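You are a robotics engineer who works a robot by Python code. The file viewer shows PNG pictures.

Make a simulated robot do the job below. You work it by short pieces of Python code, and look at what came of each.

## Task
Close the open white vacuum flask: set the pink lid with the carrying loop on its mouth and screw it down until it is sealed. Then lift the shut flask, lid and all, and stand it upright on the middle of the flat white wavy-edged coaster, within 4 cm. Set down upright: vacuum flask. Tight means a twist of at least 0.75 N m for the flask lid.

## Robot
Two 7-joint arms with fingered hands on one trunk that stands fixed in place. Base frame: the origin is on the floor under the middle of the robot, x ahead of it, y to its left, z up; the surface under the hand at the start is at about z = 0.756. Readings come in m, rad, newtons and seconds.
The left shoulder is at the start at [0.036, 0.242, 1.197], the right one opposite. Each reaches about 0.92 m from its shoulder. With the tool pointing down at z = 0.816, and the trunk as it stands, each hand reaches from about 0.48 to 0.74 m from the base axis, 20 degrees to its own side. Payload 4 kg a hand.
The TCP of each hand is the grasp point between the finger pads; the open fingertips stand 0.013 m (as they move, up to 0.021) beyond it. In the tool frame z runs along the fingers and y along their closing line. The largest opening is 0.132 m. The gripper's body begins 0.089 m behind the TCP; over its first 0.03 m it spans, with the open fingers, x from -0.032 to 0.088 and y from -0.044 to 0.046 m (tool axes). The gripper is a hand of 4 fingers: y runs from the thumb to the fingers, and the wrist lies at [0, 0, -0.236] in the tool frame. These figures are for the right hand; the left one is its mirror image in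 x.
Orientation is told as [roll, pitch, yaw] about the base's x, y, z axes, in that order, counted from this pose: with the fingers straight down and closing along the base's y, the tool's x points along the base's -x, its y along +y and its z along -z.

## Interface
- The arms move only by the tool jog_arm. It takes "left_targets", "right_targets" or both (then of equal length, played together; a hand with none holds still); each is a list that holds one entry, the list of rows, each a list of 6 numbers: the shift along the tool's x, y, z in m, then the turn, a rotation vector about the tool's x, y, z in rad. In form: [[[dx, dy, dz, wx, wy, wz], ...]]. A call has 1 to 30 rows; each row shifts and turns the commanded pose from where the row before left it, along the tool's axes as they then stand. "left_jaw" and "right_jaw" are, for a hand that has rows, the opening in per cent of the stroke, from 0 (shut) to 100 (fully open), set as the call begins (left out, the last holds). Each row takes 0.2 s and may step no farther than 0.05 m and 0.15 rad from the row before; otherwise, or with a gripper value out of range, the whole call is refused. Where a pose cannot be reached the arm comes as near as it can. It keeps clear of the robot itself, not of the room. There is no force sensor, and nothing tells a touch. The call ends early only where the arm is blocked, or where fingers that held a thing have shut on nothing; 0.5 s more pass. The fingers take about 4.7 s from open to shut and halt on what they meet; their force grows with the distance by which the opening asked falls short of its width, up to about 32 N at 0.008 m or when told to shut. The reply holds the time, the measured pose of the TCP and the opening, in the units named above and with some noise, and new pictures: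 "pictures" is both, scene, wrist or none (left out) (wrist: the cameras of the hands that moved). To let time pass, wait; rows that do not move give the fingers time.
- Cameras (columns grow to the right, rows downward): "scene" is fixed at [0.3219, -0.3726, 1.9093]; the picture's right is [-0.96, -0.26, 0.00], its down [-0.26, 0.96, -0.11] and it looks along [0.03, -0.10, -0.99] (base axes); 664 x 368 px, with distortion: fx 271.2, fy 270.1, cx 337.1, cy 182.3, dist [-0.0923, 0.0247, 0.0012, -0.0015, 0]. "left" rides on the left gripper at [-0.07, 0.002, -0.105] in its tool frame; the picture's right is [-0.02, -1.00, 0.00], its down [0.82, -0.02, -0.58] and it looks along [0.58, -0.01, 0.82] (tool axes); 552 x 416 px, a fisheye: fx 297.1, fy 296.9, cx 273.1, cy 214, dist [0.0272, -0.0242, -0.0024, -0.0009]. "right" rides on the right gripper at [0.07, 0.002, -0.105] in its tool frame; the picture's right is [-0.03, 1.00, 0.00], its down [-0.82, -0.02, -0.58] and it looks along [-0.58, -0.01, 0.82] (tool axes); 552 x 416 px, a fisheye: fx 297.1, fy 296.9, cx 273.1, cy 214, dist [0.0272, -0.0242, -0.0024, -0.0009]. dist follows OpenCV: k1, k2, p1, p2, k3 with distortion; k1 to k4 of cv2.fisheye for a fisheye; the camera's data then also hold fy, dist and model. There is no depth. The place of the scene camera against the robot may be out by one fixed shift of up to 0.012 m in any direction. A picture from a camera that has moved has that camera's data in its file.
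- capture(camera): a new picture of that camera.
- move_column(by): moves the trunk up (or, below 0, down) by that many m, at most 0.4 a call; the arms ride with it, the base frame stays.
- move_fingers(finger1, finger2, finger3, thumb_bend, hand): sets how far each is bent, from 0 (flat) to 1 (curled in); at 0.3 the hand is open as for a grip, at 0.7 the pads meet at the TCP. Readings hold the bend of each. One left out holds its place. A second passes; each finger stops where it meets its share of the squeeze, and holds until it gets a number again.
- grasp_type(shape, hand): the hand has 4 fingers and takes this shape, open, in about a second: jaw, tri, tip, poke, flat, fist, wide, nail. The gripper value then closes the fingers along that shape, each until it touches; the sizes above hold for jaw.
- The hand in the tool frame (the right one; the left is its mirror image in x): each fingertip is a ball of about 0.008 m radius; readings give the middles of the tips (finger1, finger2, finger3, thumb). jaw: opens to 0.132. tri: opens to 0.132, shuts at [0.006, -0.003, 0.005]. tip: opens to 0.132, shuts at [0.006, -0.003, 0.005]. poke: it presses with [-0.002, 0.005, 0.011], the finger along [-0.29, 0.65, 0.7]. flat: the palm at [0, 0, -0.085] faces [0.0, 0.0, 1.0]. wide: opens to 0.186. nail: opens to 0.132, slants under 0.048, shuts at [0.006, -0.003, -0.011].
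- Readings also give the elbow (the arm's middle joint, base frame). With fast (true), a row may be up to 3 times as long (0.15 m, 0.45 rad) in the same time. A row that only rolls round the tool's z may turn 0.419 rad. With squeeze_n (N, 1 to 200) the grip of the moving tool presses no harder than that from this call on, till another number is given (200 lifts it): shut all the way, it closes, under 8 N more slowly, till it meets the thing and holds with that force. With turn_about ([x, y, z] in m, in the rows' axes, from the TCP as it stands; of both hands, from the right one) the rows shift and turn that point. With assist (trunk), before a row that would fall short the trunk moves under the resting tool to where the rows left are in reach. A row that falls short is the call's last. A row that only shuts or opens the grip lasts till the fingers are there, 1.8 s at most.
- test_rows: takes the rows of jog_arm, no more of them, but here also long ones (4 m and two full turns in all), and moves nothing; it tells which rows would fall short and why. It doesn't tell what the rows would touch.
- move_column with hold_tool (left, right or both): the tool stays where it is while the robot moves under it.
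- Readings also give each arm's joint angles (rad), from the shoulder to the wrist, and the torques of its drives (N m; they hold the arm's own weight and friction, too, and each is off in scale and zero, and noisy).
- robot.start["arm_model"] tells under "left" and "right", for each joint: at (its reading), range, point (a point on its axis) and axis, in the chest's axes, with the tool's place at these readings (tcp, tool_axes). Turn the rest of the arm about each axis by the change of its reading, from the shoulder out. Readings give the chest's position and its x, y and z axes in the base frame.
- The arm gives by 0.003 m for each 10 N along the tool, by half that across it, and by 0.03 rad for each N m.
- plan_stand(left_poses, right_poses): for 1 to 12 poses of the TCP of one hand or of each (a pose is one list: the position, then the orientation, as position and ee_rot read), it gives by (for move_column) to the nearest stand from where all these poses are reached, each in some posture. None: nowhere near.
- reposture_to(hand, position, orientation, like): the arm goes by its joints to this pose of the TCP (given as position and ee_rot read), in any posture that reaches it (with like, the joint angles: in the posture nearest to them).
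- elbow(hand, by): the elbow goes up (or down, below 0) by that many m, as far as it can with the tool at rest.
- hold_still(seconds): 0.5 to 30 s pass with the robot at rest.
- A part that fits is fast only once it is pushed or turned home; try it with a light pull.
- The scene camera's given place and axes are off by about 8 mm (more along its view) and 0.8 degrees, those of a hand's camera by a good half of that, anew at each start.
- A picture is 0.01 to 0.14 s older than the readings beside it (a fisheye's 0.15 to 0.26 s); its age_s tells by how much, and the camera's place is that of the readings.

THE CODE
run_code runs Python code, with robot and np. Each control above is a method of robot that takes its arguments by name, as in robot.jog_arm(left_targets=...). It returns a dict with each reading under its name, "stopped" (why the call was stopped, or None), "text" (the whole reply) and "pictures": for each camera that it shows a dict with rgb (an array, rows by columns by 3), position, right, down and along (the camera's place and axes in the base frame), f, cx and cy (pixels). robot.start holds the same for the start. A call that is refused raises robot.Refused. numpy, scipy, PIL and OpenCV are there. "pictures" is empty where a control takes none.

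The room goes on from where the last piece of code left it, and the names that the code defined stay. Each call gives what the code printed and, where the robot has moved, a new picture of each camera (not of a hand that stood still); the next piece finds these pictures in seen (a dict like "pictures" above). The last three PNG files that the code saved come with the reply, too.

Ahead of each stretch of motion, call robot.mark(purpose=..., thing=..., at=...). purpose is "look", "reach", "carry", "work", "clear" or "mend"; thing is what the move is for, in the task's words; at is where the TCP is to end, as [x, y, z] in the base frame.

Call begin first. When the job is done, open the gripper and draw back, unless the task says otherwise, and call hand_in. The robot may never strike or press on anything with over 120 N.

Request:
begin()

```text
The code runs in /workdir/runs/start0.
t: 0.0
left_position: [0.3961, -0.053, 1.0669]
left_ee_rot: [0.003, 0.002, 0.002]
left_gripper_width: 0.1317
left_shape: jaw
left_bend: [0.3, 0.3, 0.3, 0.3]
left_fingertips: [[-0.0184, 0.074, 0.005], [0.0173, 0.0745, 0.0044], [0.0177, -0.0741, 0.0053], [-0.0175, -0.0733, 0.0046]]
left_joint angles: [1.703, 0.152, -1.337, 1.777, -1.449, 1.796, 0.077]
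left_joint torques: [17.98, -1.94, 8.59, -0.28, 0.13, -0.1, -0.61]
left_elbow: [0.3889, 0.2673, 1.2292]
right_position: [0.4183, -0.5008, 1.0207]
right_ee_rot: [-0.001, 0.003, 0.001]
right_gripper_width: 0.132
right_shape: jaw
right_bend: [0.3, 0.3, 0.3, 0.3]
right_fingertips: [[0.0181, 0.0735, 0.0057], [-0.0183, 0.0728, 0.0046], [-0.0182, -0.074, 0.0047], [0.0179, -0.0733, 0.0057]]
right_joint angles: [-0.199, 2.009, 0.098, 1.827, -1.196, 1.297, 1.854]
right_joint torques: [9.75, 14.34, 7.44, -3.0, -0.07, 0.11, 0.02]
right_elbow: [0.1035, -0.563, 1.3364]
trunk travel left (down, up): [-0.423, 0.332]
chest position: [0.0171, -0.0003, 1.196]
chest axes: [[0.9981, -0.0002, -0.0618], [0.0002, 1.0, 0.0001], [0.0618, -0.0001, 0.9981]]
at 0 s; pictures: scene, right, left
```

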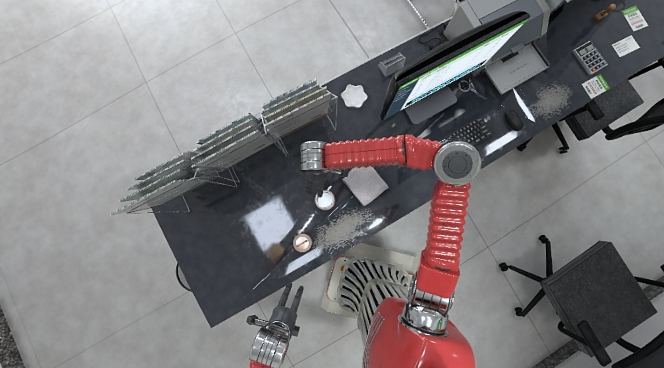

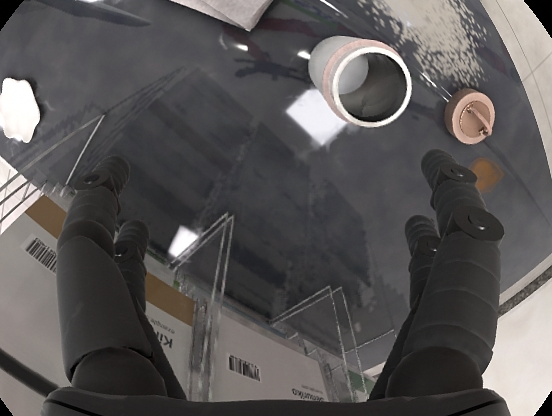

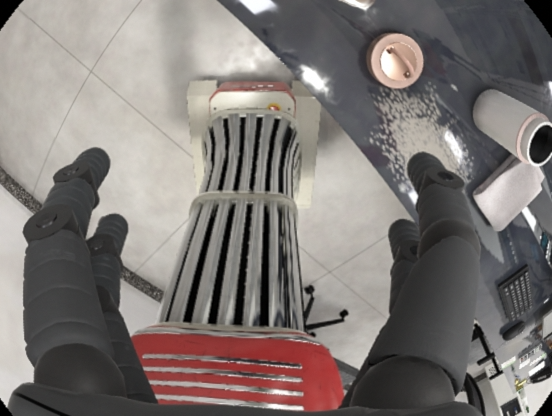

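```python
import cv2, json
from PIL import Image
s=robot.start
print(s.keys())
for k,p in s['pictures'].items():
    print(k,{a:(b if a!='rgb' else b.shape) for a,b in p.items()})
print(json.dumps(s['arm_model'],default=lambda o:np.array(o).tolist()))
def up(p,name,box=None,k=3):
    im=p['rgb'] if isinstance(p,dict) else p
    if box: im=im[box[1]:box[3],box[0]:box[2]]
    Image.fromarray(cv2.resize(im,None,fx=k,fy=k,interpolation=cv2.INTER_CUBIC)).save(name)
up(s['pictures']['scene'],'a.png',(230,60,430,280),5)
up(s['pictures']['right'],'b.png',(276,0,552,208),4)
up(s['pictures']['left'],'c.png',(330,0,552,230),4)
```

```text
dict_keys(['stopped', 'text', 't', 'left_position', 'left_ee_rot', 'left_gripper_width', 'left_shape', 'left_bend', 'left_fingertips', 'left_joint angles', 'left_joint torques', 'left_elbow', 'right_position', 'right_ee_rot', 'right_gripper_width', 'right_shape', 'right_bend', 'right_fingertips', 'right_joint angles', 'right_joint torques', 'right_elbow', 'trunk travel left (down, up)', 'chest position', 'chest axes', 'pictures', 'arm_model'])
scene {'position': array([ 0.3219, -0.3726,  1.9093]), 'right': array([-0.9648, -0.2629,  0.    ]), 'down': array([-0.2614,  0.9592, -0.108 ]), 'along': array([ 0.0284, -0.1042, -0.9941]), 'f': 271.2, 'cx': 337.1, 'cy': 182.3, 'fy': 270.1, 'dist': array([-0.0923,  0.0247,  0.0012, -0.0015,  0.    ]), 'model': 'radial', 'age_s': 0.126, 'rgb': (368, 664, 3)}
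right {'position': array([ 0.3481, -0.499 ,  1.1269]), 'right': array([0.0273, 0.9997, 0.0013]), 'down': array([ 0.8158, -0.023 ,  0.578 ]), 'along': array([ 0.5778, -0.0147, -0.816 ]), 'f': 297.1, 'cx': 273.1, 'cy': 214.0, 'fy': 296.9, 'dist': array([ 0.0272, -0.0242, -0.0024, -0.0009]), 'model': 'fisheye', 'age_s': 0.208, 'rgb': (416, 552, 3)}
left {'position': array([ 0.4668, -0.0504,  1.1707]), 'right': array([ 0.0251, -0.9997,  0.0014]), 'down': array([-0.8152, -0.0197,  0.5788]), 'along': array([-0.5785, -0.0156, -0.8155]), 'f': 297.1, 'cx': 273.1, 'cy': 214.0, 'fy': 296.9, 'dist': array([ 0.0272, -0.0242, -0.0024, -0.0009]), 'model': 'fisheye', 'age_s': 0.238, 'rgb': (416, 552, 3)}
{"left": {"at": [1.70292, 0.15115, -1.33657, 1.77675, -1.44915, 1.79525, 0.07662], "range": [[-1.15192, 2.96706], [-0.40143, 2.56563], [-2.56563, 2.56563], [0.03491, 2.51327], [-2.86234, 2.86234], [-2.00713, 2.00713], [-3.00197, 3.00197]], "point": [[0.019, 0.1705, 0.0015], [0.019, 0.2425, 0.0014], [0.1229, 0.2584, 0.0153], [0.369, 0.2661, 0.0555], [0.3901, 0.163, 0.0837], [0.3704, -0.0527, 0.132], [0.3738, -0.0527, 0.0771]], "axis": [[0.0, -1.0, 0.0001], [-0.1325, 0.0001, 0.9912], [-0.9799, -0.1506, -0.131], [0.1636, -0.2296, -0.9595], [0.0884, 0.9721, -0.2175], [0.9952, -0.0767, 0.0616], [-0.0618, 0.0, 0.9981]], "slides": [false, false, false, false, false, false, false], "tcp": [0.385, -0.0527, -0.1039], "tool_axes": [[-0.9981, 0.0002, -0.0618], [0.0002, 1.0, 0.0], [0.0618, 0.0, -0.9981]]}, "right": {"at": [-0.19949, 2.0094, 0.09687, 1.82666, -1.19485, 1.29748, 1.85406], "range": [[-1.15192, 2.96706], [-0.40143, 2.56563], [-2.56563, 2.56563], [0.03491, 2.51327], [-2.86234, 2.86234], [-2.00713, 2.00713], [-3.00197, 3.00197]], "point": [[0.019, -0.1703, 0.0015], [0.019, -0.2423, 0.0015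], [0.0279, -0.3384, 0.0456], [0.0793, -0.5612, 0.1453], [0.1876, -0.5598, 0.1347], [0.3961, -0.5001, 0.0875], [0.3995, -0.5001, 0.0326]], "axis": [[0.0, -1.0, 0.0001], [-0.9803, 0.0, 0.1975], [0.0839, -0.9053, 0.4163], [0.0831, 0.4227, 0.9025], [0.9395, 0.2689, -0.2124], [-0.2787, 0.9602, -0.0173], [0.0616, -0.0001, -0.9981]], "slides": [false, false, false, false, false, false, false], "tcp": [0.4107, -0.5001, -0.1484], "tool_axes": [[-0.9981, 0.0003, -0.0616], [0.0003, 1.0, -0.0001], [0.0616, -0.0001, -0.9981]]}}
at 0 s; pictures: a.png, b.png, c.png
```

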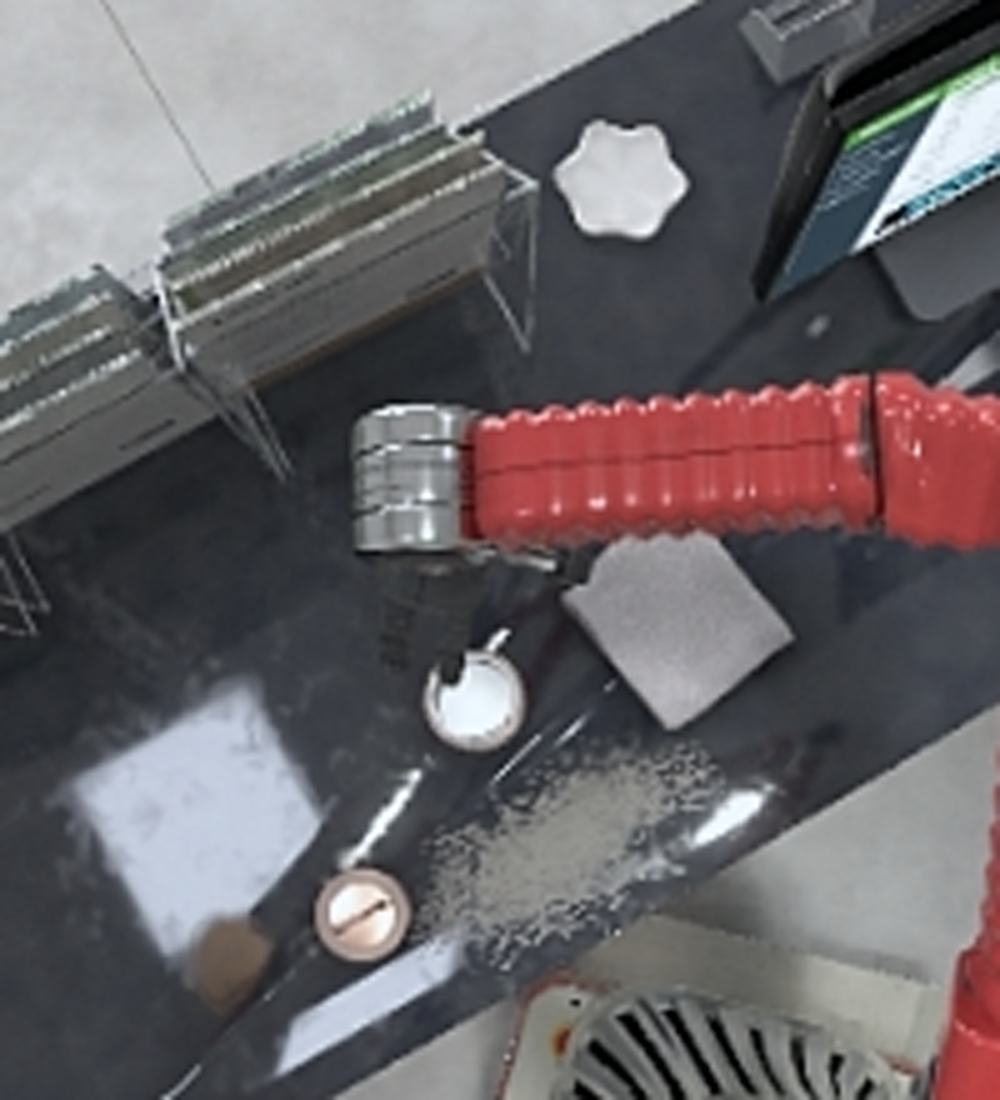

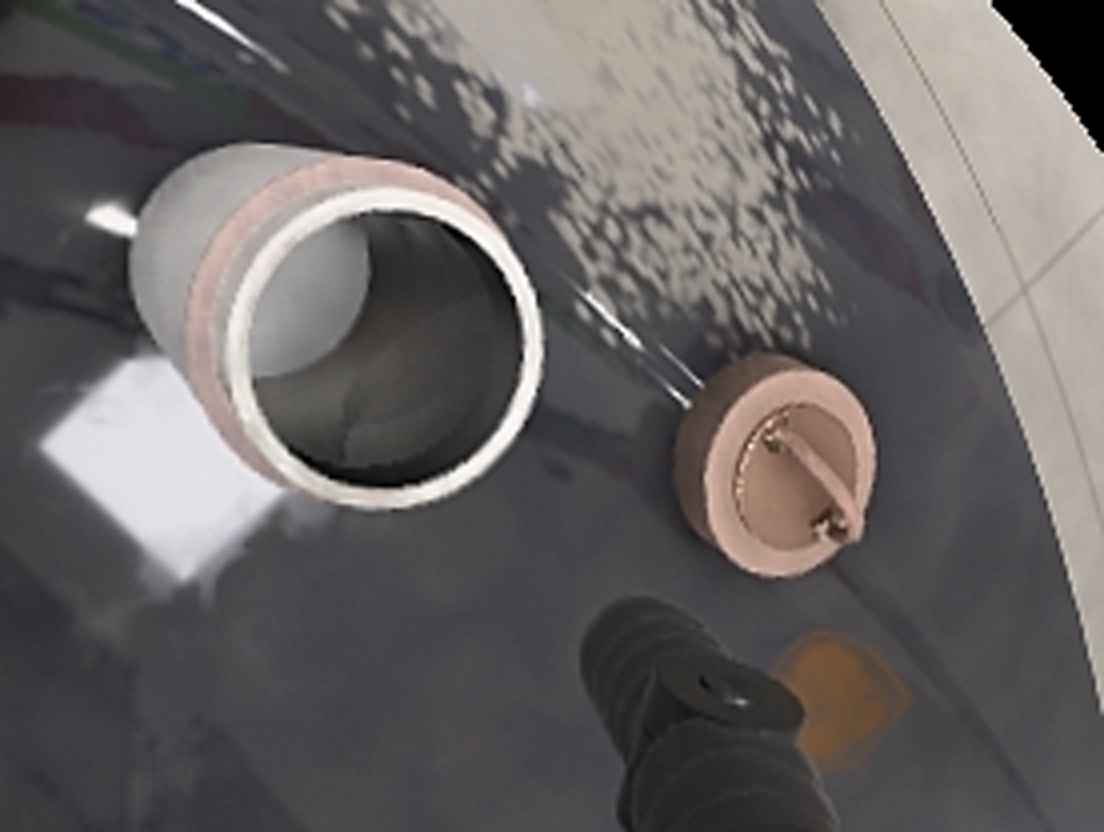

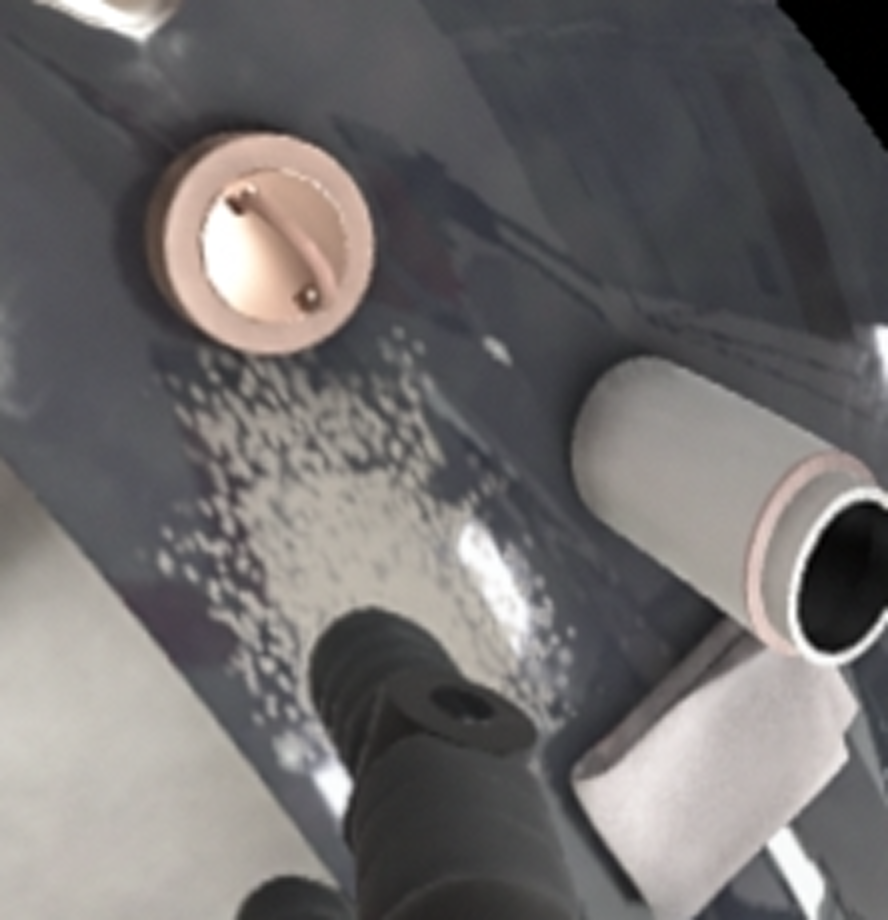

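```python
from scipy.spatial.transform import Rotation as Rot
from scipy.optimize import least_squares
def Kof(p): return np.array([[p['f'],0,p['cx']],[0,p['fy'],p['cy']],[0,0,1.]])
def Rc(p): return np.array([p['right'],p['down'],p['along']]).T
def rays(p,uv):
    uv=np.array(uv,float).reshape(-1,1,2)
    if p['model']=='fisheye': n=cv2.fisheye.undistortPoints(uv,Kof(p),np.array(p['dist'],float))
    else: n=cv2.undistortPoints(uv,Kof(p),np.array(p['dist'],float))
    n=n.reshape(-1,2); d=np.c_[n,np.ones(len(n))]@Rc(p).T
    return d/np.linalg.norm(d,axis=1)[:,None]
def onz(p,uv,z):
    d=rays(p,uv); o=np.array(p['position']); return o+d*((z-o[2])/d[:,2])[:,None]
def proj(p,X):
    X=(np.array(X,float).reshape(-1,3)-p['position'])@Rc(p)
    if p['model']=='fisheye':
        r=np.hypot(X[:,0],X[:,1]); th=np.arctan2(r,X[:,2]); k=p['dist']
        td=th*(1+k[0]*th**2+k[1]*th**4+k[2]*th**6+k[3]*th**8)
        return np.c_[p['f']*td*X[:,0]/r+p['cx'],p['fy']*td*X[:,1]/r+p['cy']]
    return cv2.projectPoints(X,np.zeros(3),np.zeros(3),Kof(p),np.array(p['dist'],float))[0].reshape(-1,2)
def tri(obs):
    A=np.zeros((3,3));b=np.zeros(3)
    for p,uv in obs:
        d=rays(p,uv)[0];M=np.eye(3)-np.outer(d,d);A+=M;b+=M@p['position']
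    X=np.linalg.solve(A,b)
    return X,[np.round(proj(p,X)[0]-uv,1) for p,uv in obs]
np.set_printoptions(precision=4,suppress=True,linewidth=150)
S,R0,L0=[s['pictures'][k] for k in('scene','right','left')]
def fu(x,y,box,k): return (box[0]+(x+.5)/k-.5,box[1]+(y+.5)/k-.5)
print('lid top',tri([(S,fu(363,916,(230,60),5)),(R0,fu(790,472,(276,0),4)),(L0,fu(269,243,(330,0),4))]))
print('flask top',tri([(S,fu(474,701,(230,60),5)),(R0,fu(386,348,(276,0),4)),(L0,fu(848,577,(330,0),4))]))
print('coaster',tri([(S,fu(622,181,(230,60),5)),(R0,(18,110))]), onz(S,fu(622,181,(230,60),5),0.76))
print(onz(S,[(212,327),(153,212),(400,219),(664,60),(325,85),(450,22)],0.756))
up(S,'a.png',None,2); up(R0,'b.png',None,2);up(L0,'c.png',None,2)
```

```text
lid top (array([ 0.437 , -0.2155,  0.7703]), [array([-1.9, -2. ]), array([ 2.6, -3. ]), array([-2.6,  2.6])])
flask top (array([ 0.3881, -0.412 ,  0.8876]), [array([-1.5, -2.9]), array([ 8.5, -4.4]), array([-2.7,  1.6])])
coaster (array([ 0.3865, -0.8773,  0.7865]), [array([-0.8, -0.1]), array([-0.7, -2.1])]) [[ 0.3844 -0.8896  0.76  ]]
[[ 0.6998  0.2361  0.756 ]
 [ 1.0999 -0.1546  0.756 ]
 [ 0.0558 -0.412   0.756 ]
 [-1.056  -1.5184  0.756 ]
 [ 0.5239 -0.9072  0.756 ]
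 [ 0.0341 -1.3909  0.756 ]]
at 0 s; pictures: a.png, b.png, c.png
```

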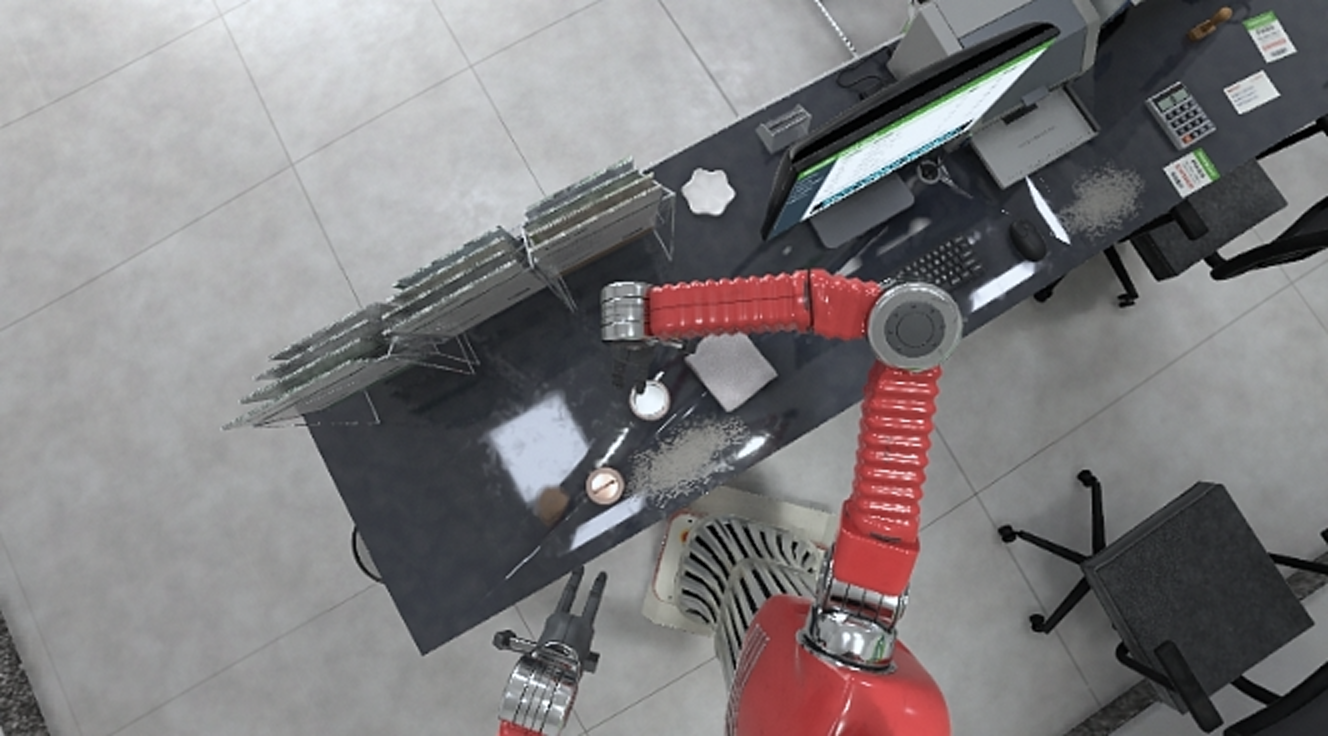

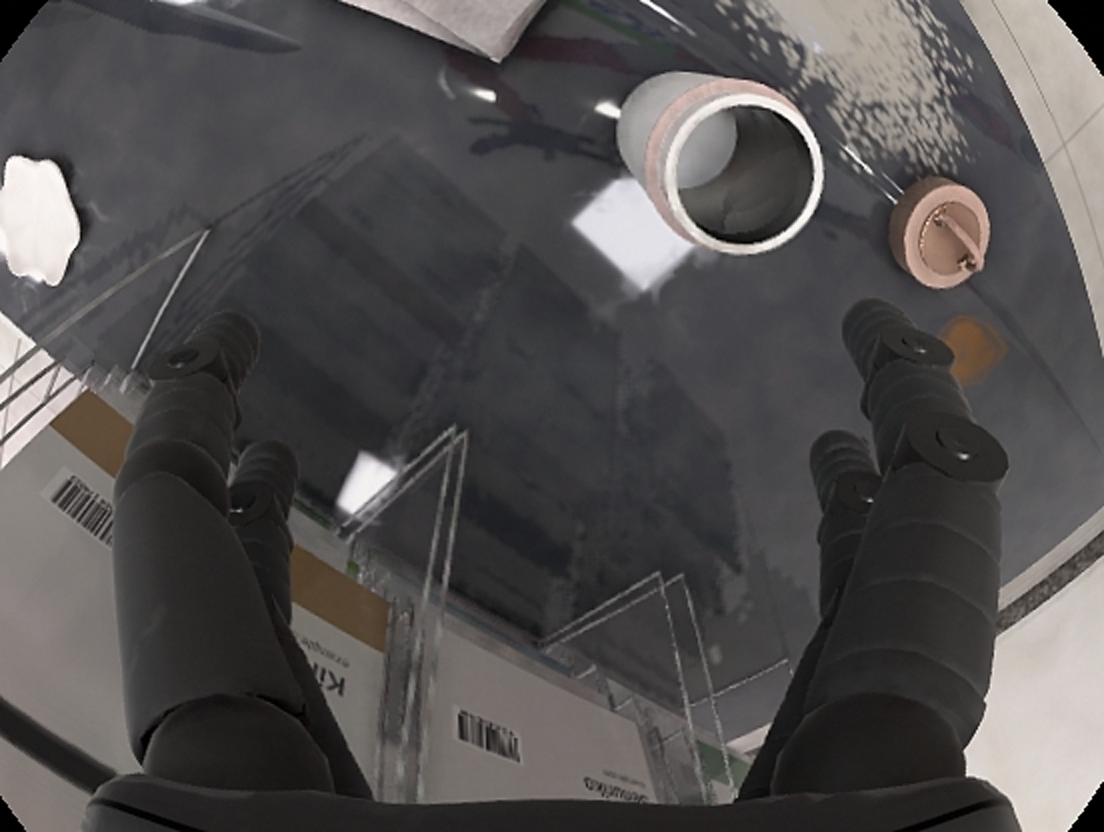

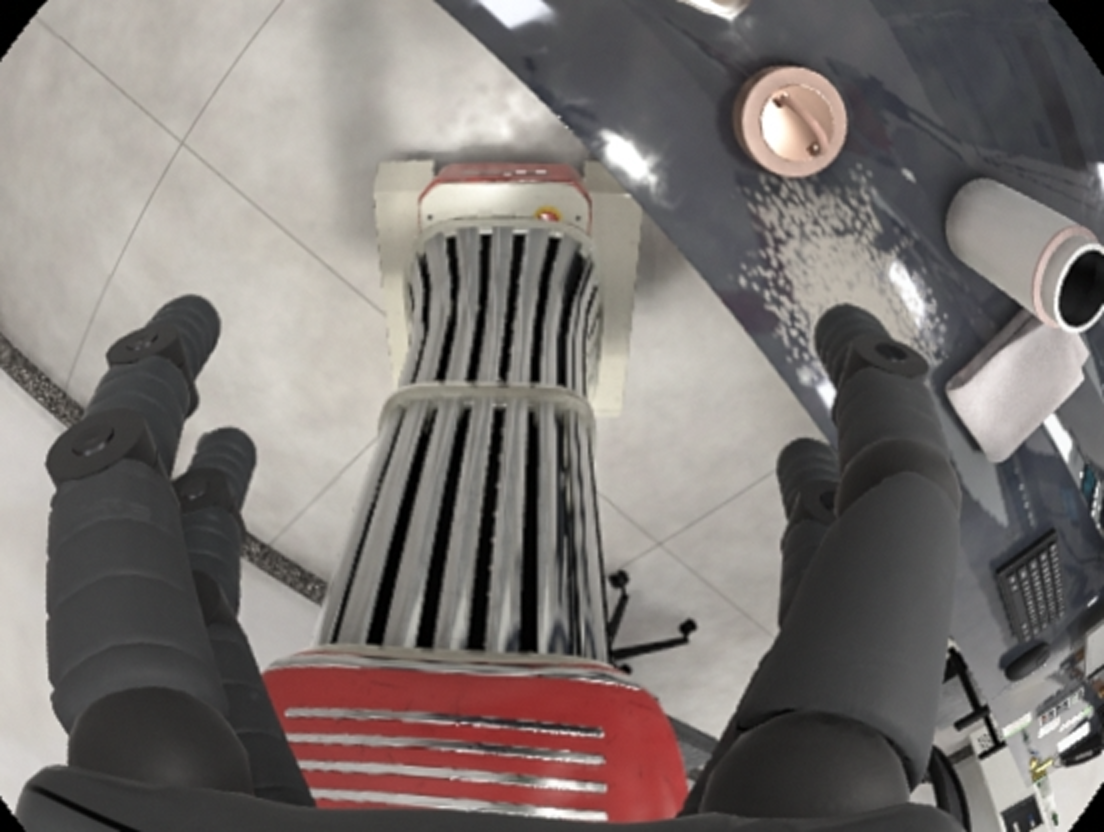

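```python
RD=np.diag([-1.,1,-1])
def R_of(e): return Rot.from_euler('xyz',e).as_matrix()@RD
def e_of(R): return Rot.from_matrix(R@RD.T).as_euler('xyz')
def side(head,pitch,up=1):
    # tool z along heading, pitched down; tool x up (up=1) or down (up=-1)
    h,p=np.radians([head,pitch]); z=np.array([np.cos(h)*np.cos(p),np.sin(h)*np.cos(p),-np.sin(p)])
    x=up*np.array([np.cos(h)*np.sin(p),np.sin(h)*np.sin(p),np.cos(p)])
    return np.c_[x,np.cross(z,x),z]
def ps(hand,P,R):
    try:
        r=robot.plan_stand(**{hand+'_poses':[[float(v) for v in list(P)+list(e_of(R))]]})
        return r['text']
    except robot.Refused as e: return 'REF '+str(e)
print('R top coaster',ps('right',[0.385,-0.89,0.925],R_of([0,0,0])))
print('R top coaster-2cm',ps('right',[0.375,-0.87,0.925],R_of([0,0,0])))
print('L top flask',ps('left',[0.39,-0.41,0.92],R_of([0,0,0])))
print('L side flask',ps('left',[0.39,-0.41,0.83],side(-70,10,-1)))
print('R side coaster',ps('right',[0.385,-0.89,0.84],side(-65,10,1)))
print('R side flask',ps('right',[0.39,-0.41,0.83],side(30,10,1)))
```

```text
R top coaster by: None
R top coaster-2cm by: None
L top flask by: None
L side flask by: -0.2
R side coaster by: -0.1
R side flask by: 0.0
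at 0 s; pictures: scene
```

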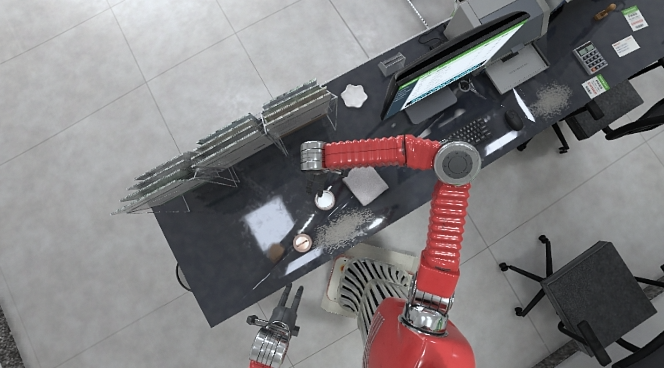

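```python
AM=s['arm_model']
def fk(hand,q,ch=None,full=False):
    m=AM[hand]; ch=ch or CH
    R=np.eye(3);t=np.zeros(3);pts=[];axs=[]
    for i in range(7):
        a=np.array(m['axis'][i]);a/=np.linalg.norm(a);p=np.array(m['point'][i])
        pts.append(R@p+t);axs.append(R@a)
        Ri=Rot.from_rotvec(a*(q[i]-m['at'][i])).as_matrix()
        t=R@(p-Ri@p)+t;R=R@Ri
    P=R@np.array(m['tcp'])+t;T=R@np.array(m['tool_axes']).T
    cp,cR=ch
    if full: return cR@P+cp,cR@T,np.array(pts)@cR.T+cp,np.array(axs)@cR.T
    return cR@P+cp,cR@T
def chest(r): return (np.array(r['chest position']),np.array(r['chest axes']).T)
CH=chest(s)
for h in('left','right'):
    P,T,pts,_=fk(h,s[h+'_joint angles'],full=True);print(P,e_of(T));print(pts)
def avg(cam,n=6):
    ims=[];ps_=[]
    for i in range(n):
        r=robot.capture(camera=cam);p=r['pictures'][cam];ims.append(p['rgb'].astype(float));ps_.append(p)
    p=dict(p);p['rgb']=np.clip(np.mean(ims,0)+.5,0,255).astype(np.uint8)
    for k in('position','right','down','along'): p[k]=np.mean([x[k] for x in ps_],0)
    return p,r
S1,r=avg('scene');R1,r=avg('right');L1,r=avg('left')
print(r['text'])
print(R1['position'],R1['along'],L1['position'],L1['along'])
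up(S1,'a.png',(290,20,490,220),5)
up(R1,'b.png',(276,0,552,208),4)
up(L1,'c.png',(330,0,552,230),4)
```

```text
[ 0.3951 -0.0525  1.0684] [0.0012 0.     0.0006]
[[ 0.0362  0.1702  1.1963]
 [ 0.0362  0.2422  1.1962]
 [ 0.1407  0.2582  1.2037]
 [ 0.3889  0.266   1.2286]
 [ 0.4117  0.1629  1.2554]
 [ 0.3951 -0.0528  1.3047]
 [ 0.3951 -0.0527  1.2497]]
[ 0.4182 -0.5004  1.0229] [-0.0004 -0.0019  0.0005]
[[ 0.0361 -0.1706  1.1963]
 [ 0.0361 -0.2426  1.1963]
 [ 0.0477 -0.3387  1.2397]
 [ 0.105  -0.5616  1.336 ]
 [ 0.2125 -0.5601  1.3189]
 [ 0.4177 -0.5003  1.2592]
 [ 0.4178 -0.5003  1.2042]]
taken
[ 0.3481 -0.499   1.1269] [ 0.5778 -0.0147 -0.816 ] [ 0.4668 -0.0504  1.1707] [-0.5785 -0.0156 -0.8155]
at 0 s; pictures: a.png, b.png, c.png
```

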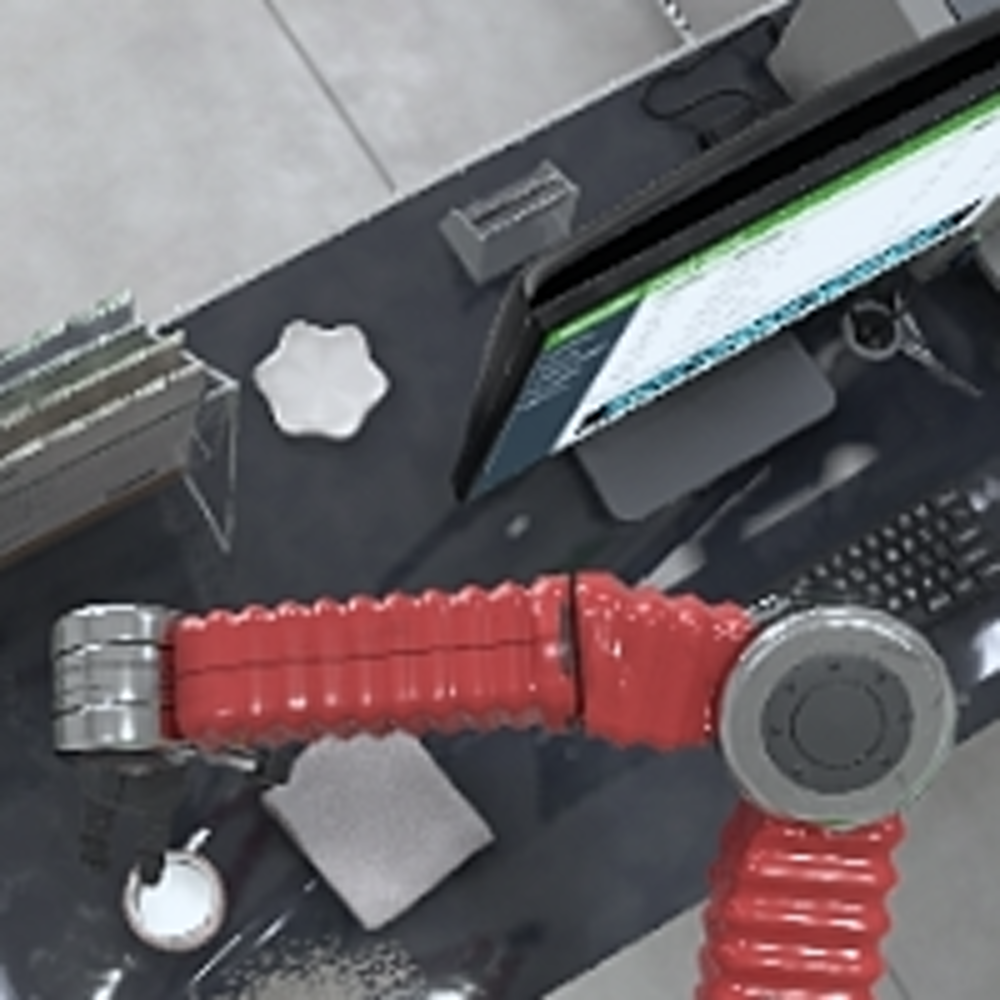

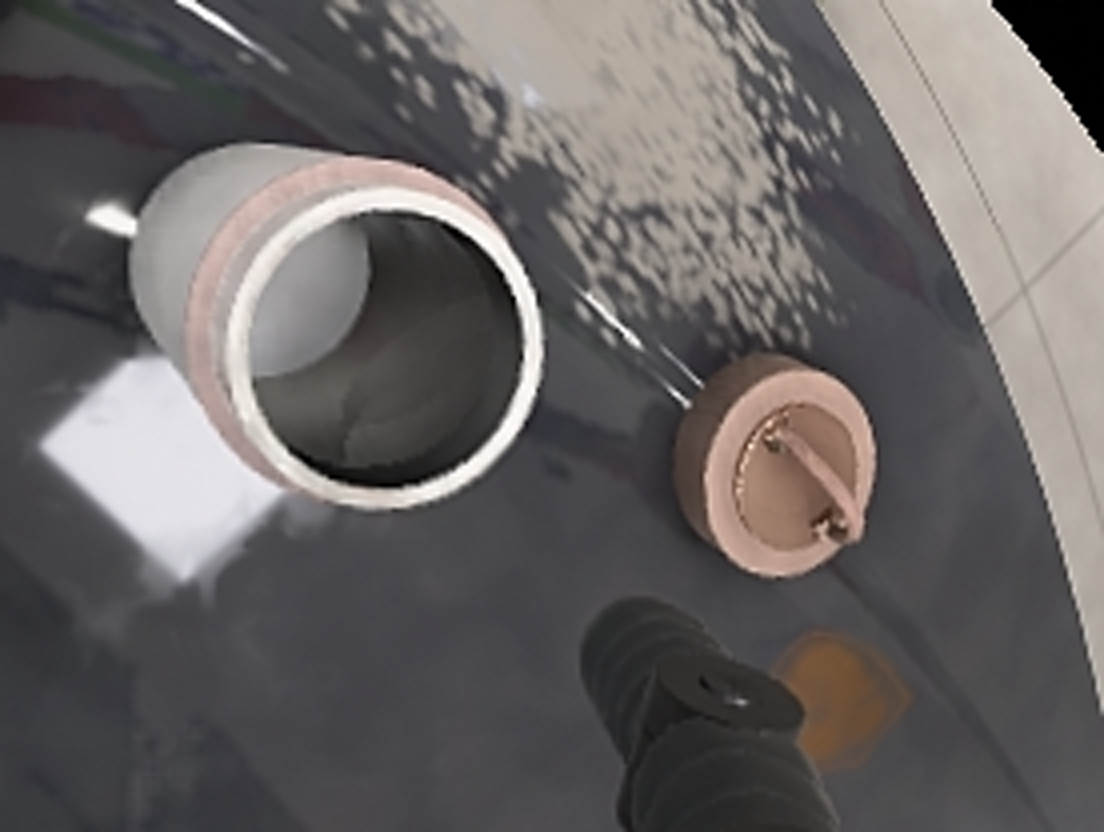

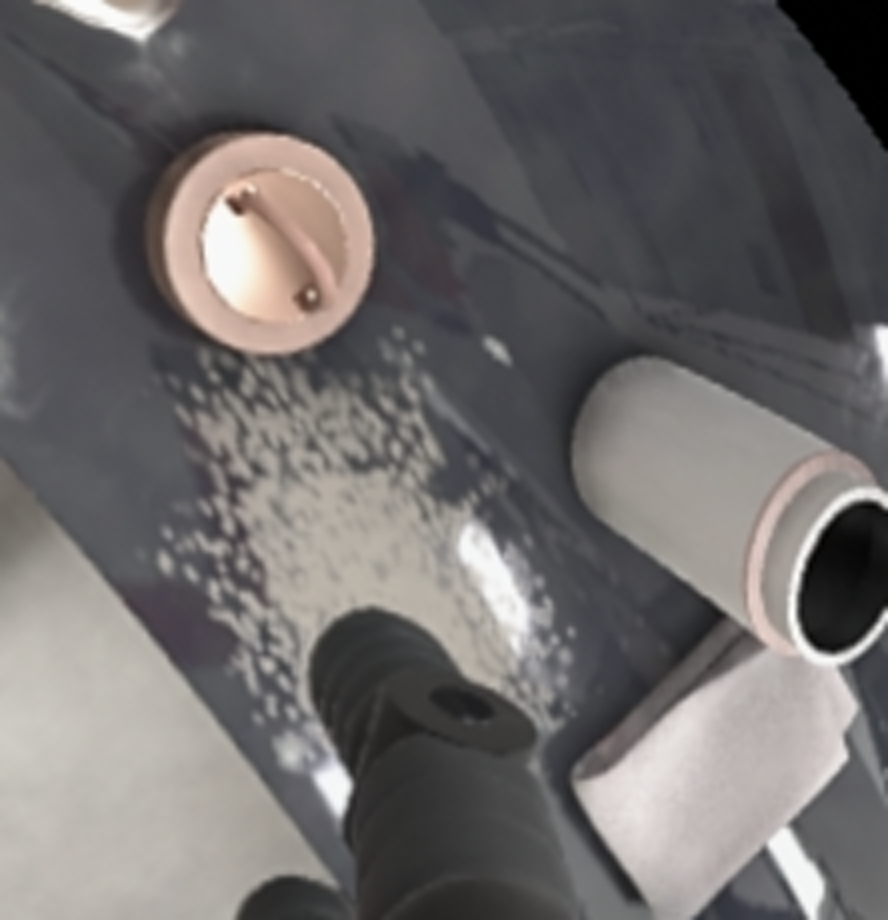

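```python
from scipy.ndimage import map_coordinates, gaussian_filter
def snap(p,pts,sign=0,n=48,w=2.0,arc=None,ch=None,thr=4):
    # fit an ellipse to rough points, then snap samples to the strongest edge along the normal
    pts=np.array(pts,np.float32);(cx,cy),(a,b),an=cv2.fitEllipse(pts);an=np.radians(an)
    g=p['rgb'].astype(float)@(np.array(ch) if ch is not None else np.ones(3)/3)
    M=np.array([[np.cos(an),-np.sin(an)],[np.sin(an),np.cos(an)]]);out=[]
    for t in np.linspace(0,2*np.pi,n,endpoint=False):
        q=M@[a/2*np.cos(t),b/2*np.sin(t)]+[cx,cy];nn=M@[np.cos(t)/a,np.sin(t)/b];nn/=np.linalg.norm(nn)
        ang=np.degrees(np.arctan2(q[1]-cy,q[0]-cx))%360
        if arc and not any(((ang-lo)%360)<=((hi-lo)%360) for lo,hi in arc): continue
        if not(3<q[0]<g.shape[1]-4 and 3<q[1]<g.shape[0]-4): continue
        ss=np.arange(-w,w+.01,.1);f=lambda d:map_coordinates(g,[(q[1]+nn[1]*(ss+d)),(q[0]+nn[0]*(ss+d))],order=3)
        gr=f(.5)-f(-.5);gr=np.abs(gr) if sign==0 else gr*sign
        i=np.argmax(gr)
        if 0<i<len(ss)-1 and gr[i]>thr: out.append(q+nn*ss[i])
    return np.array(out)
U=lambda pts,box,k:np.array([fu(x,y,box,k) for x,y in pts])
rimR=snap(R1,U([(385,187),(300,215),(240,290),(225,350),(245,430),(300,487),(385,510),(470,483),(530,410),(545,345),(525,270),(465,208)],(276,0),4),-1)
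rinR=snap(R1,U([(385,209),(249,345),(385,486),(523,345),(290,250),(480,445)],(276,0),4),1)
rimL=snap(L1,U([(865,487),(820,515),(788,600),(800,650),(835,667),(880,635)],(330,0),4),-1)
rinL=snap(L1,U([(865,500),(825,525),(798,600),(808,642),(835,655),(878,620)],(330,0),4),1)
lidR=snap(R1,U([(800,366),(735,400),(705,480),(730,555),(780,577),(850,535),(877,460),(855,392)],(276,0),4),-1,arc=[(70,20)])
lidL=snap(L1,U([(265,135),(195,165),(163,240),(195,320),(270,354),(345,320),(375,245),(345,168)],(330,0),4),-1)
lidS=snap(S1,U([(363,869),(315,916),(363,963),(411,916),(330,883),(397,950)],(230,60),5),-1,n=20,w=1.5)
baseR=U([(128,265),(138,220),(160,186),(195,158),(240,144)],(276,0),4)
baseL=U([(650,356),(615,367),(588,400),(573,450),(582,488)],(330,0),4)
bandS=snap(S1,U([(474,651),(423,701),(474,752),(526,701),(438,737),(510,665)],(230,60),5),-1,n=20,w=1.5,arc=[(310,200)])
bandR=U([(186,335),(200,270),(235,213),(290,170),(350,155),(410,165),(196,400)],(276,0),4)
def pert(p,d):
    q=dict(p);M=Rot.from_rotvec(d[3:6]).as_matrix();q['position']=p['position']+d[:3]
    for k in('right','down','along'): q[k]=M@p[k]
    return q
def cres(p,uv,c,z,r):
    X=onz(p,uv,z);d=X[:,:2]-c;n=np.linalg.norm(d,axis=1);Y=np.c_[c+d/n[:,None]*r,np.full(len(d),z)]
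    t=np.c_[-d[:,1],d[:,0],0*n]/n[:,None];a=proj(p,Y);b=proj(p,Y+t*1e-4)-a;b/=np.linalg.norm(b,axis=1)[:,None]
    e=uv-a;return e[:,0]*b[:,1]-e[:,1]*b[:,0]
def res(x):
    fx,fy,zt,ro,ri,rb,lx,ly,lz,lr,zb,rbd,zt0,cx,cy=x[:15];f=np.array([fx,fy]);l=np.array([lx,ly])
    S_,R_,L_=pert(S1,x[15:21]),pert(R1,x[21:27]),pert(L1,x[27:33])
    o=[cres(R_,rimR,f,zt,ro),cres(R_,rinR,f,zt,ri),cres(L_,rimL,f,zt,ro),cres(L_,rinL,f,zt,ri),cres(R_,lidR,l,lz,lr),cres(L_,lidL,l,lz,lr),cres(S_,lidS,l,lz,lr),
       cres(R_,baseR,f,zt0+.002,rb),cres(L_,baseL,f,zt0+.002,rb),cres(S_,bandS,f,zb,rbd),cres(R_,bandR,f,zb,rbd),
       proj(S_,[cx,cy,zt0+.006])[0]-fu(622,181,(230,60),5),(proj(R_,[cx,cy,zt0+.006])[0]-(17,110))/2]
    o=[v/.7 for v in o]
    o+=[x[15:18]/.008,x[18:21]/.01,x[21:24]/.003,x[24:27]/.006,x[27:30]/.003,x[30:33]/.006,[(zt0-.756)/.004]]
    return np.concatenate(o)
x0=np.r_[.388,-.412,.9,.032,.028,.036,.437,-.215,.785,.037,.88,.037,.756,.385,-.89,np.zeros(18)]
sol=least_squares(res,x0,x_scale=.01);x=sol.x;sd=np.sqrt(np.diag(np.linalg.inv(sol.jac.T@sol.jac)))
for n_,v,e in zip('fx,fy,zt,ro,ri,rb,lx,ly,lz,lr,zb,rbd,zt0,cx,cy'.split(','),x,sd):print(n_,round(v,4),round(e,4))
print(x[15:].reshape(3,6),sol.cost,len(sol.fun))
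```

```text
fx 0.3908 0.0023
fy -0.4171 0.0024
zt 0.8923 0.0024
ro 0.0337 0.0003
ri 0.0294 0.0002
rb 0.0382 0.0008
lx 0.4391 0.0024
ly -0.2205 0.0024
lz 0.7766 0.0032
lr 0.0386 0.0003
zb 0.8759 0.0037
rbd 0.0392 0.0005
zt0 0.7561 0.003
cx 0.3927 0.004
cy -0.9036 0.0056
[[ 0.0033 -0.0087  0.0092 -0.0018 -0.0056 -0.0017]
 [-0.0008  0.0032 -0.0012 -0.0013  0.0011  0.0026]
 [ 0.0004 -0.002  -0.0001 -0.002   0.0063 -0.0002]] 19.698172011084235 323
at 0 s; pictures: none, as the robot has not moved
```

```python
Sc,Rcal,Lcal=pert(S1,x[15:21]),pert(R1,x[21:27]),pert(L1,x[27:33]); X1=x.copy()
lb=U([(674,460),(682,420),(700,388),(730,362),(760,351),(680,505)],(276,0),4)
print('lid bottom z',least_squares(lambda z:cres(Rcal,lb,x[6:8],z[0],x[9]),[.756]).x)
lb2=U([(146,240),(152,200),(152,280)],(330,0),4)
print('lid bottom z',least_squares(lambda z:cres(Lcal,lb2,x[6:8],z[0],x[9]),[.756]).x)
print('post A',tri([(Rcal,fu(773,436,(276,0),4)),(Lcal,fu(308,297,(330,0),4))]))
print('post B',tri([(Rcal,fu(831,528,(276,0),4)),(Lcal,fu(241,199,(330,0),4))]))
for z in(.79,.80,.81,.82): print(z,(proj(Rcal,[x[6],x[7],z])[0]-(276,0)+.5)*4,(proj(Lcal,[x[6],x[7],z])[0]-(330,0)+.5)*4)
B=(290,20)
for nm,uv in dict(mon_bl=(460,497),mon_tl=(522,280),stand_fl=(620,520),stand_fr=(835,405),acr_front=(228,550),acr_top=(236,385),acr_back=(185,470),cloth1=(262,800),cloth2=(372,930),cloth3=(495,838)).items():
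    print(nm,[onz(Sc,fu(*uv,B,5),z)[0].round(3).tolist() for z in(.756,.85,1.0,1.1,1.2)])
print('mon tr',[onz(Sc,(529,16),z)[0].round(3).tolist() for z in(.756,.85,1.0,1.1,1.2)])
print('mon br',[onz(Sc,(482,68),z)[0].round(3).tolist() for z in(.756,.85,1.0,1.1,1.2)])
print('acr front',tri([(Sc,fu(228,550,B,5)),(Rcal,(104,114))]))
up(R1,'b.png',(0,60,260,416),4)
up(S1,'a.png',(240,60,370,170),9)
```

```text
lid bottom z [0.7539]
lid bottom z [0.7542]
post A (array([ 0.4244, -0.2354,  0.7798]), [array([ 0.3, -0.6]), array([ 0.3, -0.6])])
post B (array([ 0.4538, -0.204 ,  0.7847]), [array([ 0.1, -0.2]), array([ 0.1, -0.3])])
0.79 [814.9604 488.9709] [288.1945 251.1003]
0.8 [831.1066 499.2189] [300.2315 255.4697]
0.81 [847.7412 509.9398] [312.7997 260.0927]
0.82 [864.8752 521.1601] [325.9316 264.9903]
mon_bl [[0.247, -0.833, 0.756], [0.254, -0.797, 0.85], [0.264, -0.738, 1.0], [0.27, -0.699, 1.1], [0.277, -0.661, 1.2]]
mon_tl [[0.241, -1.053, 0.756], [0.248, -0.999, 0.85], [0.259, -0.912, 1.0], [0.266, -0.854, 1.1], [0.273, -0.797, 1.2]]
stand_fl [[0.104, -0.851, 0.756], [0.121, -0.813, 0.85], [0.15, -0.752, 1.0], [0.169, -0.712, 1.1], [0.188, -0.672, 1.2]]
stand_fr [[-0.066, -1.014, 0.756], [-0.034, -0.963, 0.85], [0.016, -0.881, 1.0], [0.05, -0.827, 1.1], [0.084, -0.773, 1.2]]
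acr_front [[0.434, -0.731, 0.756], [0.426, -0.703, 0.85], [0.412, -0.658, 1.0], [0.402, -0.627, 1.1], [0.393, -0.597, 1.2]]
acr_top [[0.468, -0.883, 0.756], [0.457, -0.842, 0.85], [0.438, -0.778, 1.0], [0.426, -0.735, 1.1], [0.414, -0.691, 1.2]]
acr_back [[0.491, -0.793, 0.756], [0.478, -0.76, 0.85], [0.456, -0.706, 1.0], [0.442, -0.671, 1.1], [0.428, -0.636, 1.2]]
cloth1 [[0.347, -0.522, 0.756], [0.346, -0.511, 0.85], [0.343, -0.493, 1.0], [0.341, -0.481, 1.1], [0.339, -0.468, 1.2]]
cloth2 [[0.227, -0.438, 0.756], [0.235, -0.434, 0.85], [0.248, -0.426, 1.0], [0.256, -0.421, 1.1], [0.265, -0.417, 1.2]]
cloth3 [[0.145, -0.543, 0.756], [0.159, -0.53, 0.85], [0.182, -0.509, 1.0], [0.198, -0.495, 1.1], [0.214, -0.481, 1.2]]
mon tr [[-0.344, -1.57, 0.756], [-0.29, -1.474, 0.85], [-0.204, -1.32, 1.0], [-0.146, -1.218, 1.1], [-0.089, -1.116, 1.2]]
mon br [[-0.155, -1.212, 0.756], [-0.116, -1.145, 0.85], [-0.054, -1.038, 1.0], [-0.013, -0.966, 1.1], [0.028, -0.895, 1.2]]
acr front (array([ 0.4328, -0.7304,  0.7593]), [array([ 0.3, -0. ]), array([0.5, 0.8])])
at 0 s; pictures: b.png, a.png
```

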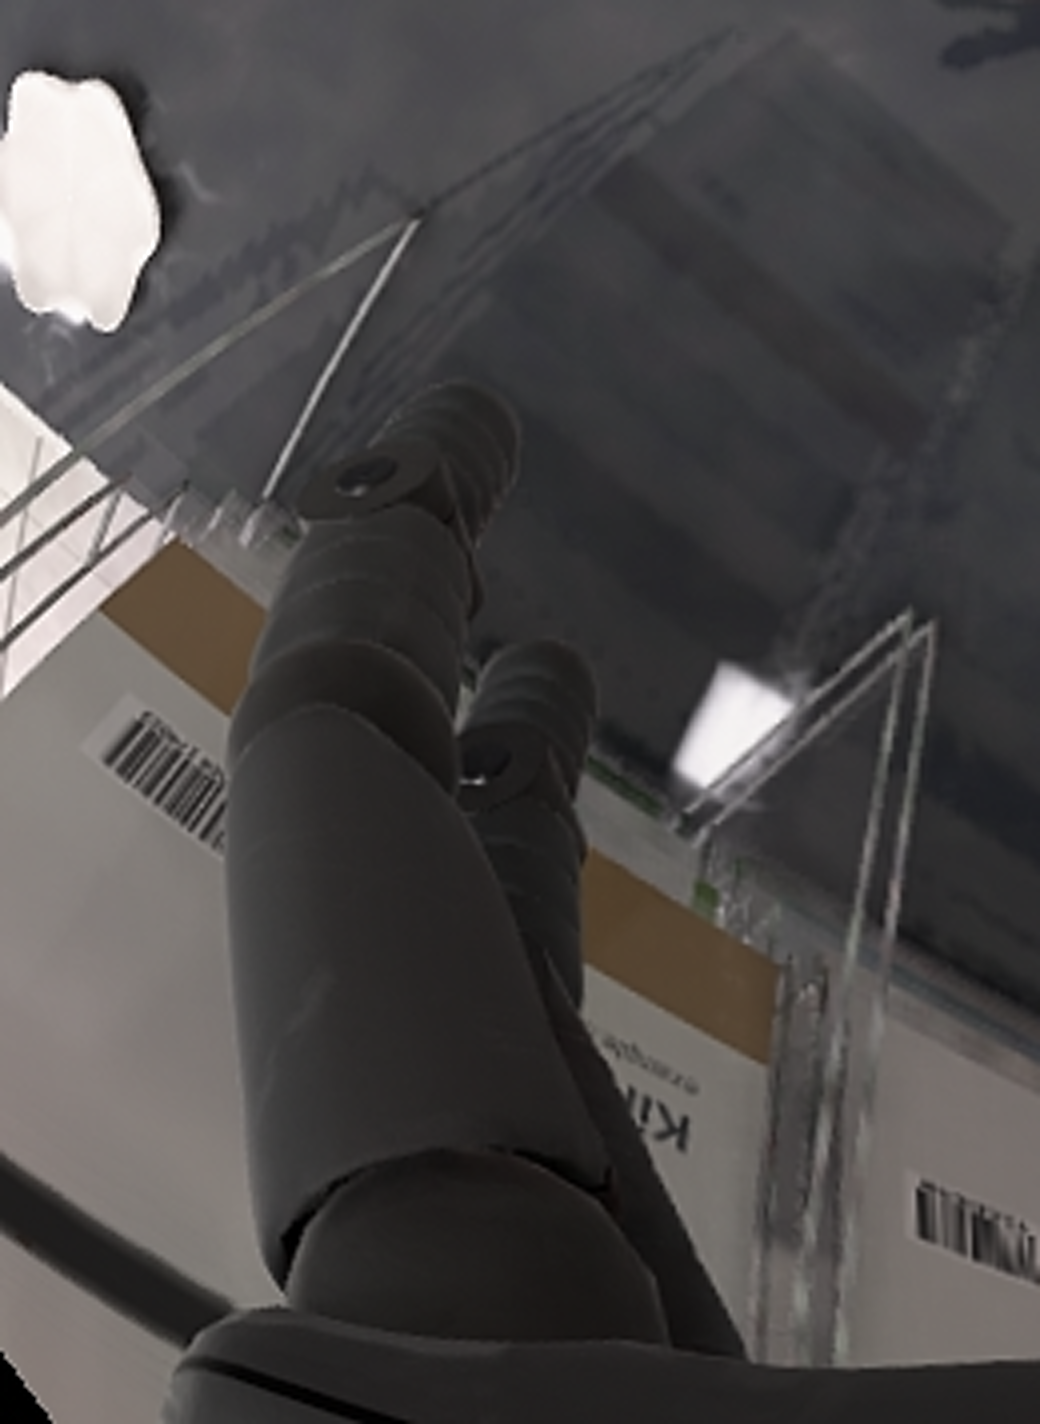

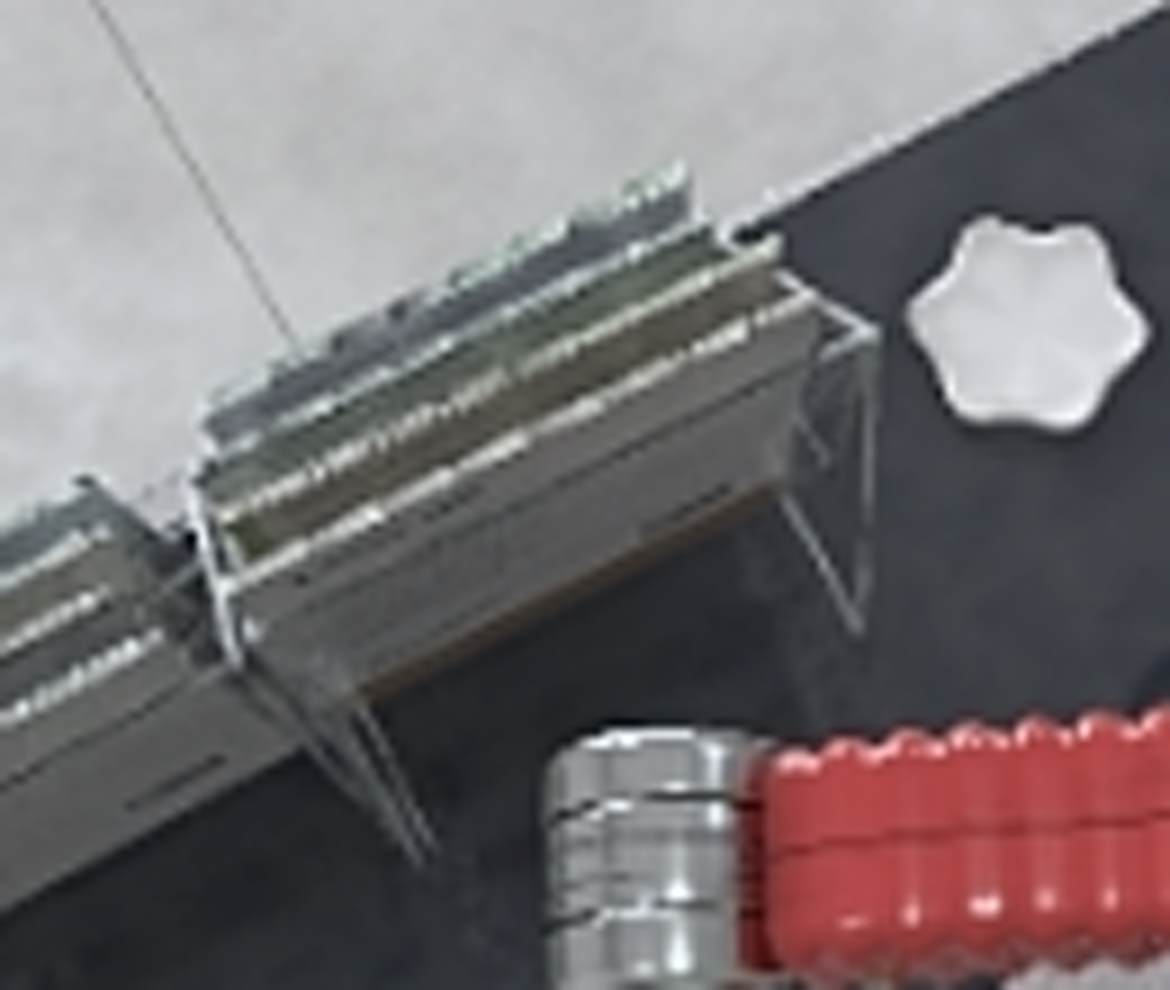

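```python
def ik(hand,P,T,q0,ch=None,wq=1e-3):
    rg=np.array(AM[hand]['range'])
    def f(q):
        p,t=fk(hand,q,ch);return np.r_[p-P,.2*Rot.from_matrix(t@T.T).as_rotvec(),wq*(q-q0)]
    so=least_squares(f,np.clip(q0,rg[:,0]+.011,rg[:,1]-.011),bounds=(rg[:,0]+.01,rg[:,1]-.01))
    return so.x,np.linalg.norm(so.fun[:6])
F=np.array([.391,-.417]);LID=np.array([.439,-.2205])
qL=np.array(s['left_joint angles']);qR=np.array(s['right_joint angles'])
for hd in(-70,-80,-90):
  for pt in(3,12):
    T=side(hd,pt,-1);o=[]
    for dz in(0,-.1,-.15,-.2,-.25):
        q,e=ik('left',np.r_[F,.825],T,qL,(CH[0]+[0,0,dz],CH[1]));o.append(round(e,3))
    print(hd,pt,o,q.round(2),ps('left',np.r_[F,.825],T))
# acrylic edge height from its mirror image
d=rays(Rcal,fu(735,30,(0,60),4))[0];o=Rcal['position']
for z in(.5,.45,.4,.35):print(z,o+d*(z-o[2])/d[2])
up(S1,'a.png',(310,230,480,368),6)
```

```text
-70 3 [np.float64(0.0), np.float64(0.0), np.float64(0.0), np.float64(0.0), np.float64(0.002)] [ 0.63 -0.39 -1.06  1.56 -2.85  0.62 -1.49] by: -0.2
-70 12 [np.float64(0.0), np.float64(0.0), np.float64(0.0), np.float64(0.001), np.float64(0.0)] [ 1.03 -0.3  -1.29  1.57 -2.85  0.73 -0.96] by: -0.2
-80 3 [np.float64(0.0), np.float64(0.0), np.float64(0.0), np.float64(0.0), np.float64(0.0)] [ 1.16 -0.2  -1.44  1.5  -2.85  0.32 -0.79] by: -0.2
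-80 12 [np.float64(0.0), np.float64(0.0), np.float64(0.0), np.float64(0.0), np.float64(0.0)] [ 1.37 -0.21 -1.54  1.5  -2.66  0.41 -0.71] by: -0.2
-90 3 [np.float64(0.0), np.float64(0.0), np.float64(0.0), np.float64(0.0), np.float64(0.0)] [ 1.37 -0.19 -1.61  1.39 -2.46  0.02 -0.93] by: -0.2
-90 12 [np.float64(0.0), np.float64(0.0), np.float64(0.0), np.float64(0.0), np.float64(0.0)] [ 1.59 -0.21 -1.73  1.4  -2.31  0.07 -0.84] by: -0.2
0.5 [ 0.4111 -0.6837  0.5   ]
0.45 [ 0.4162 -0.6988  0.45  ]
0.4 [ 0.4213 -0.7138  0.4   ]
0.35 [ 0.4264 -0.7288  0.35  ]
at 0 s; pictures: scene, a.png
```

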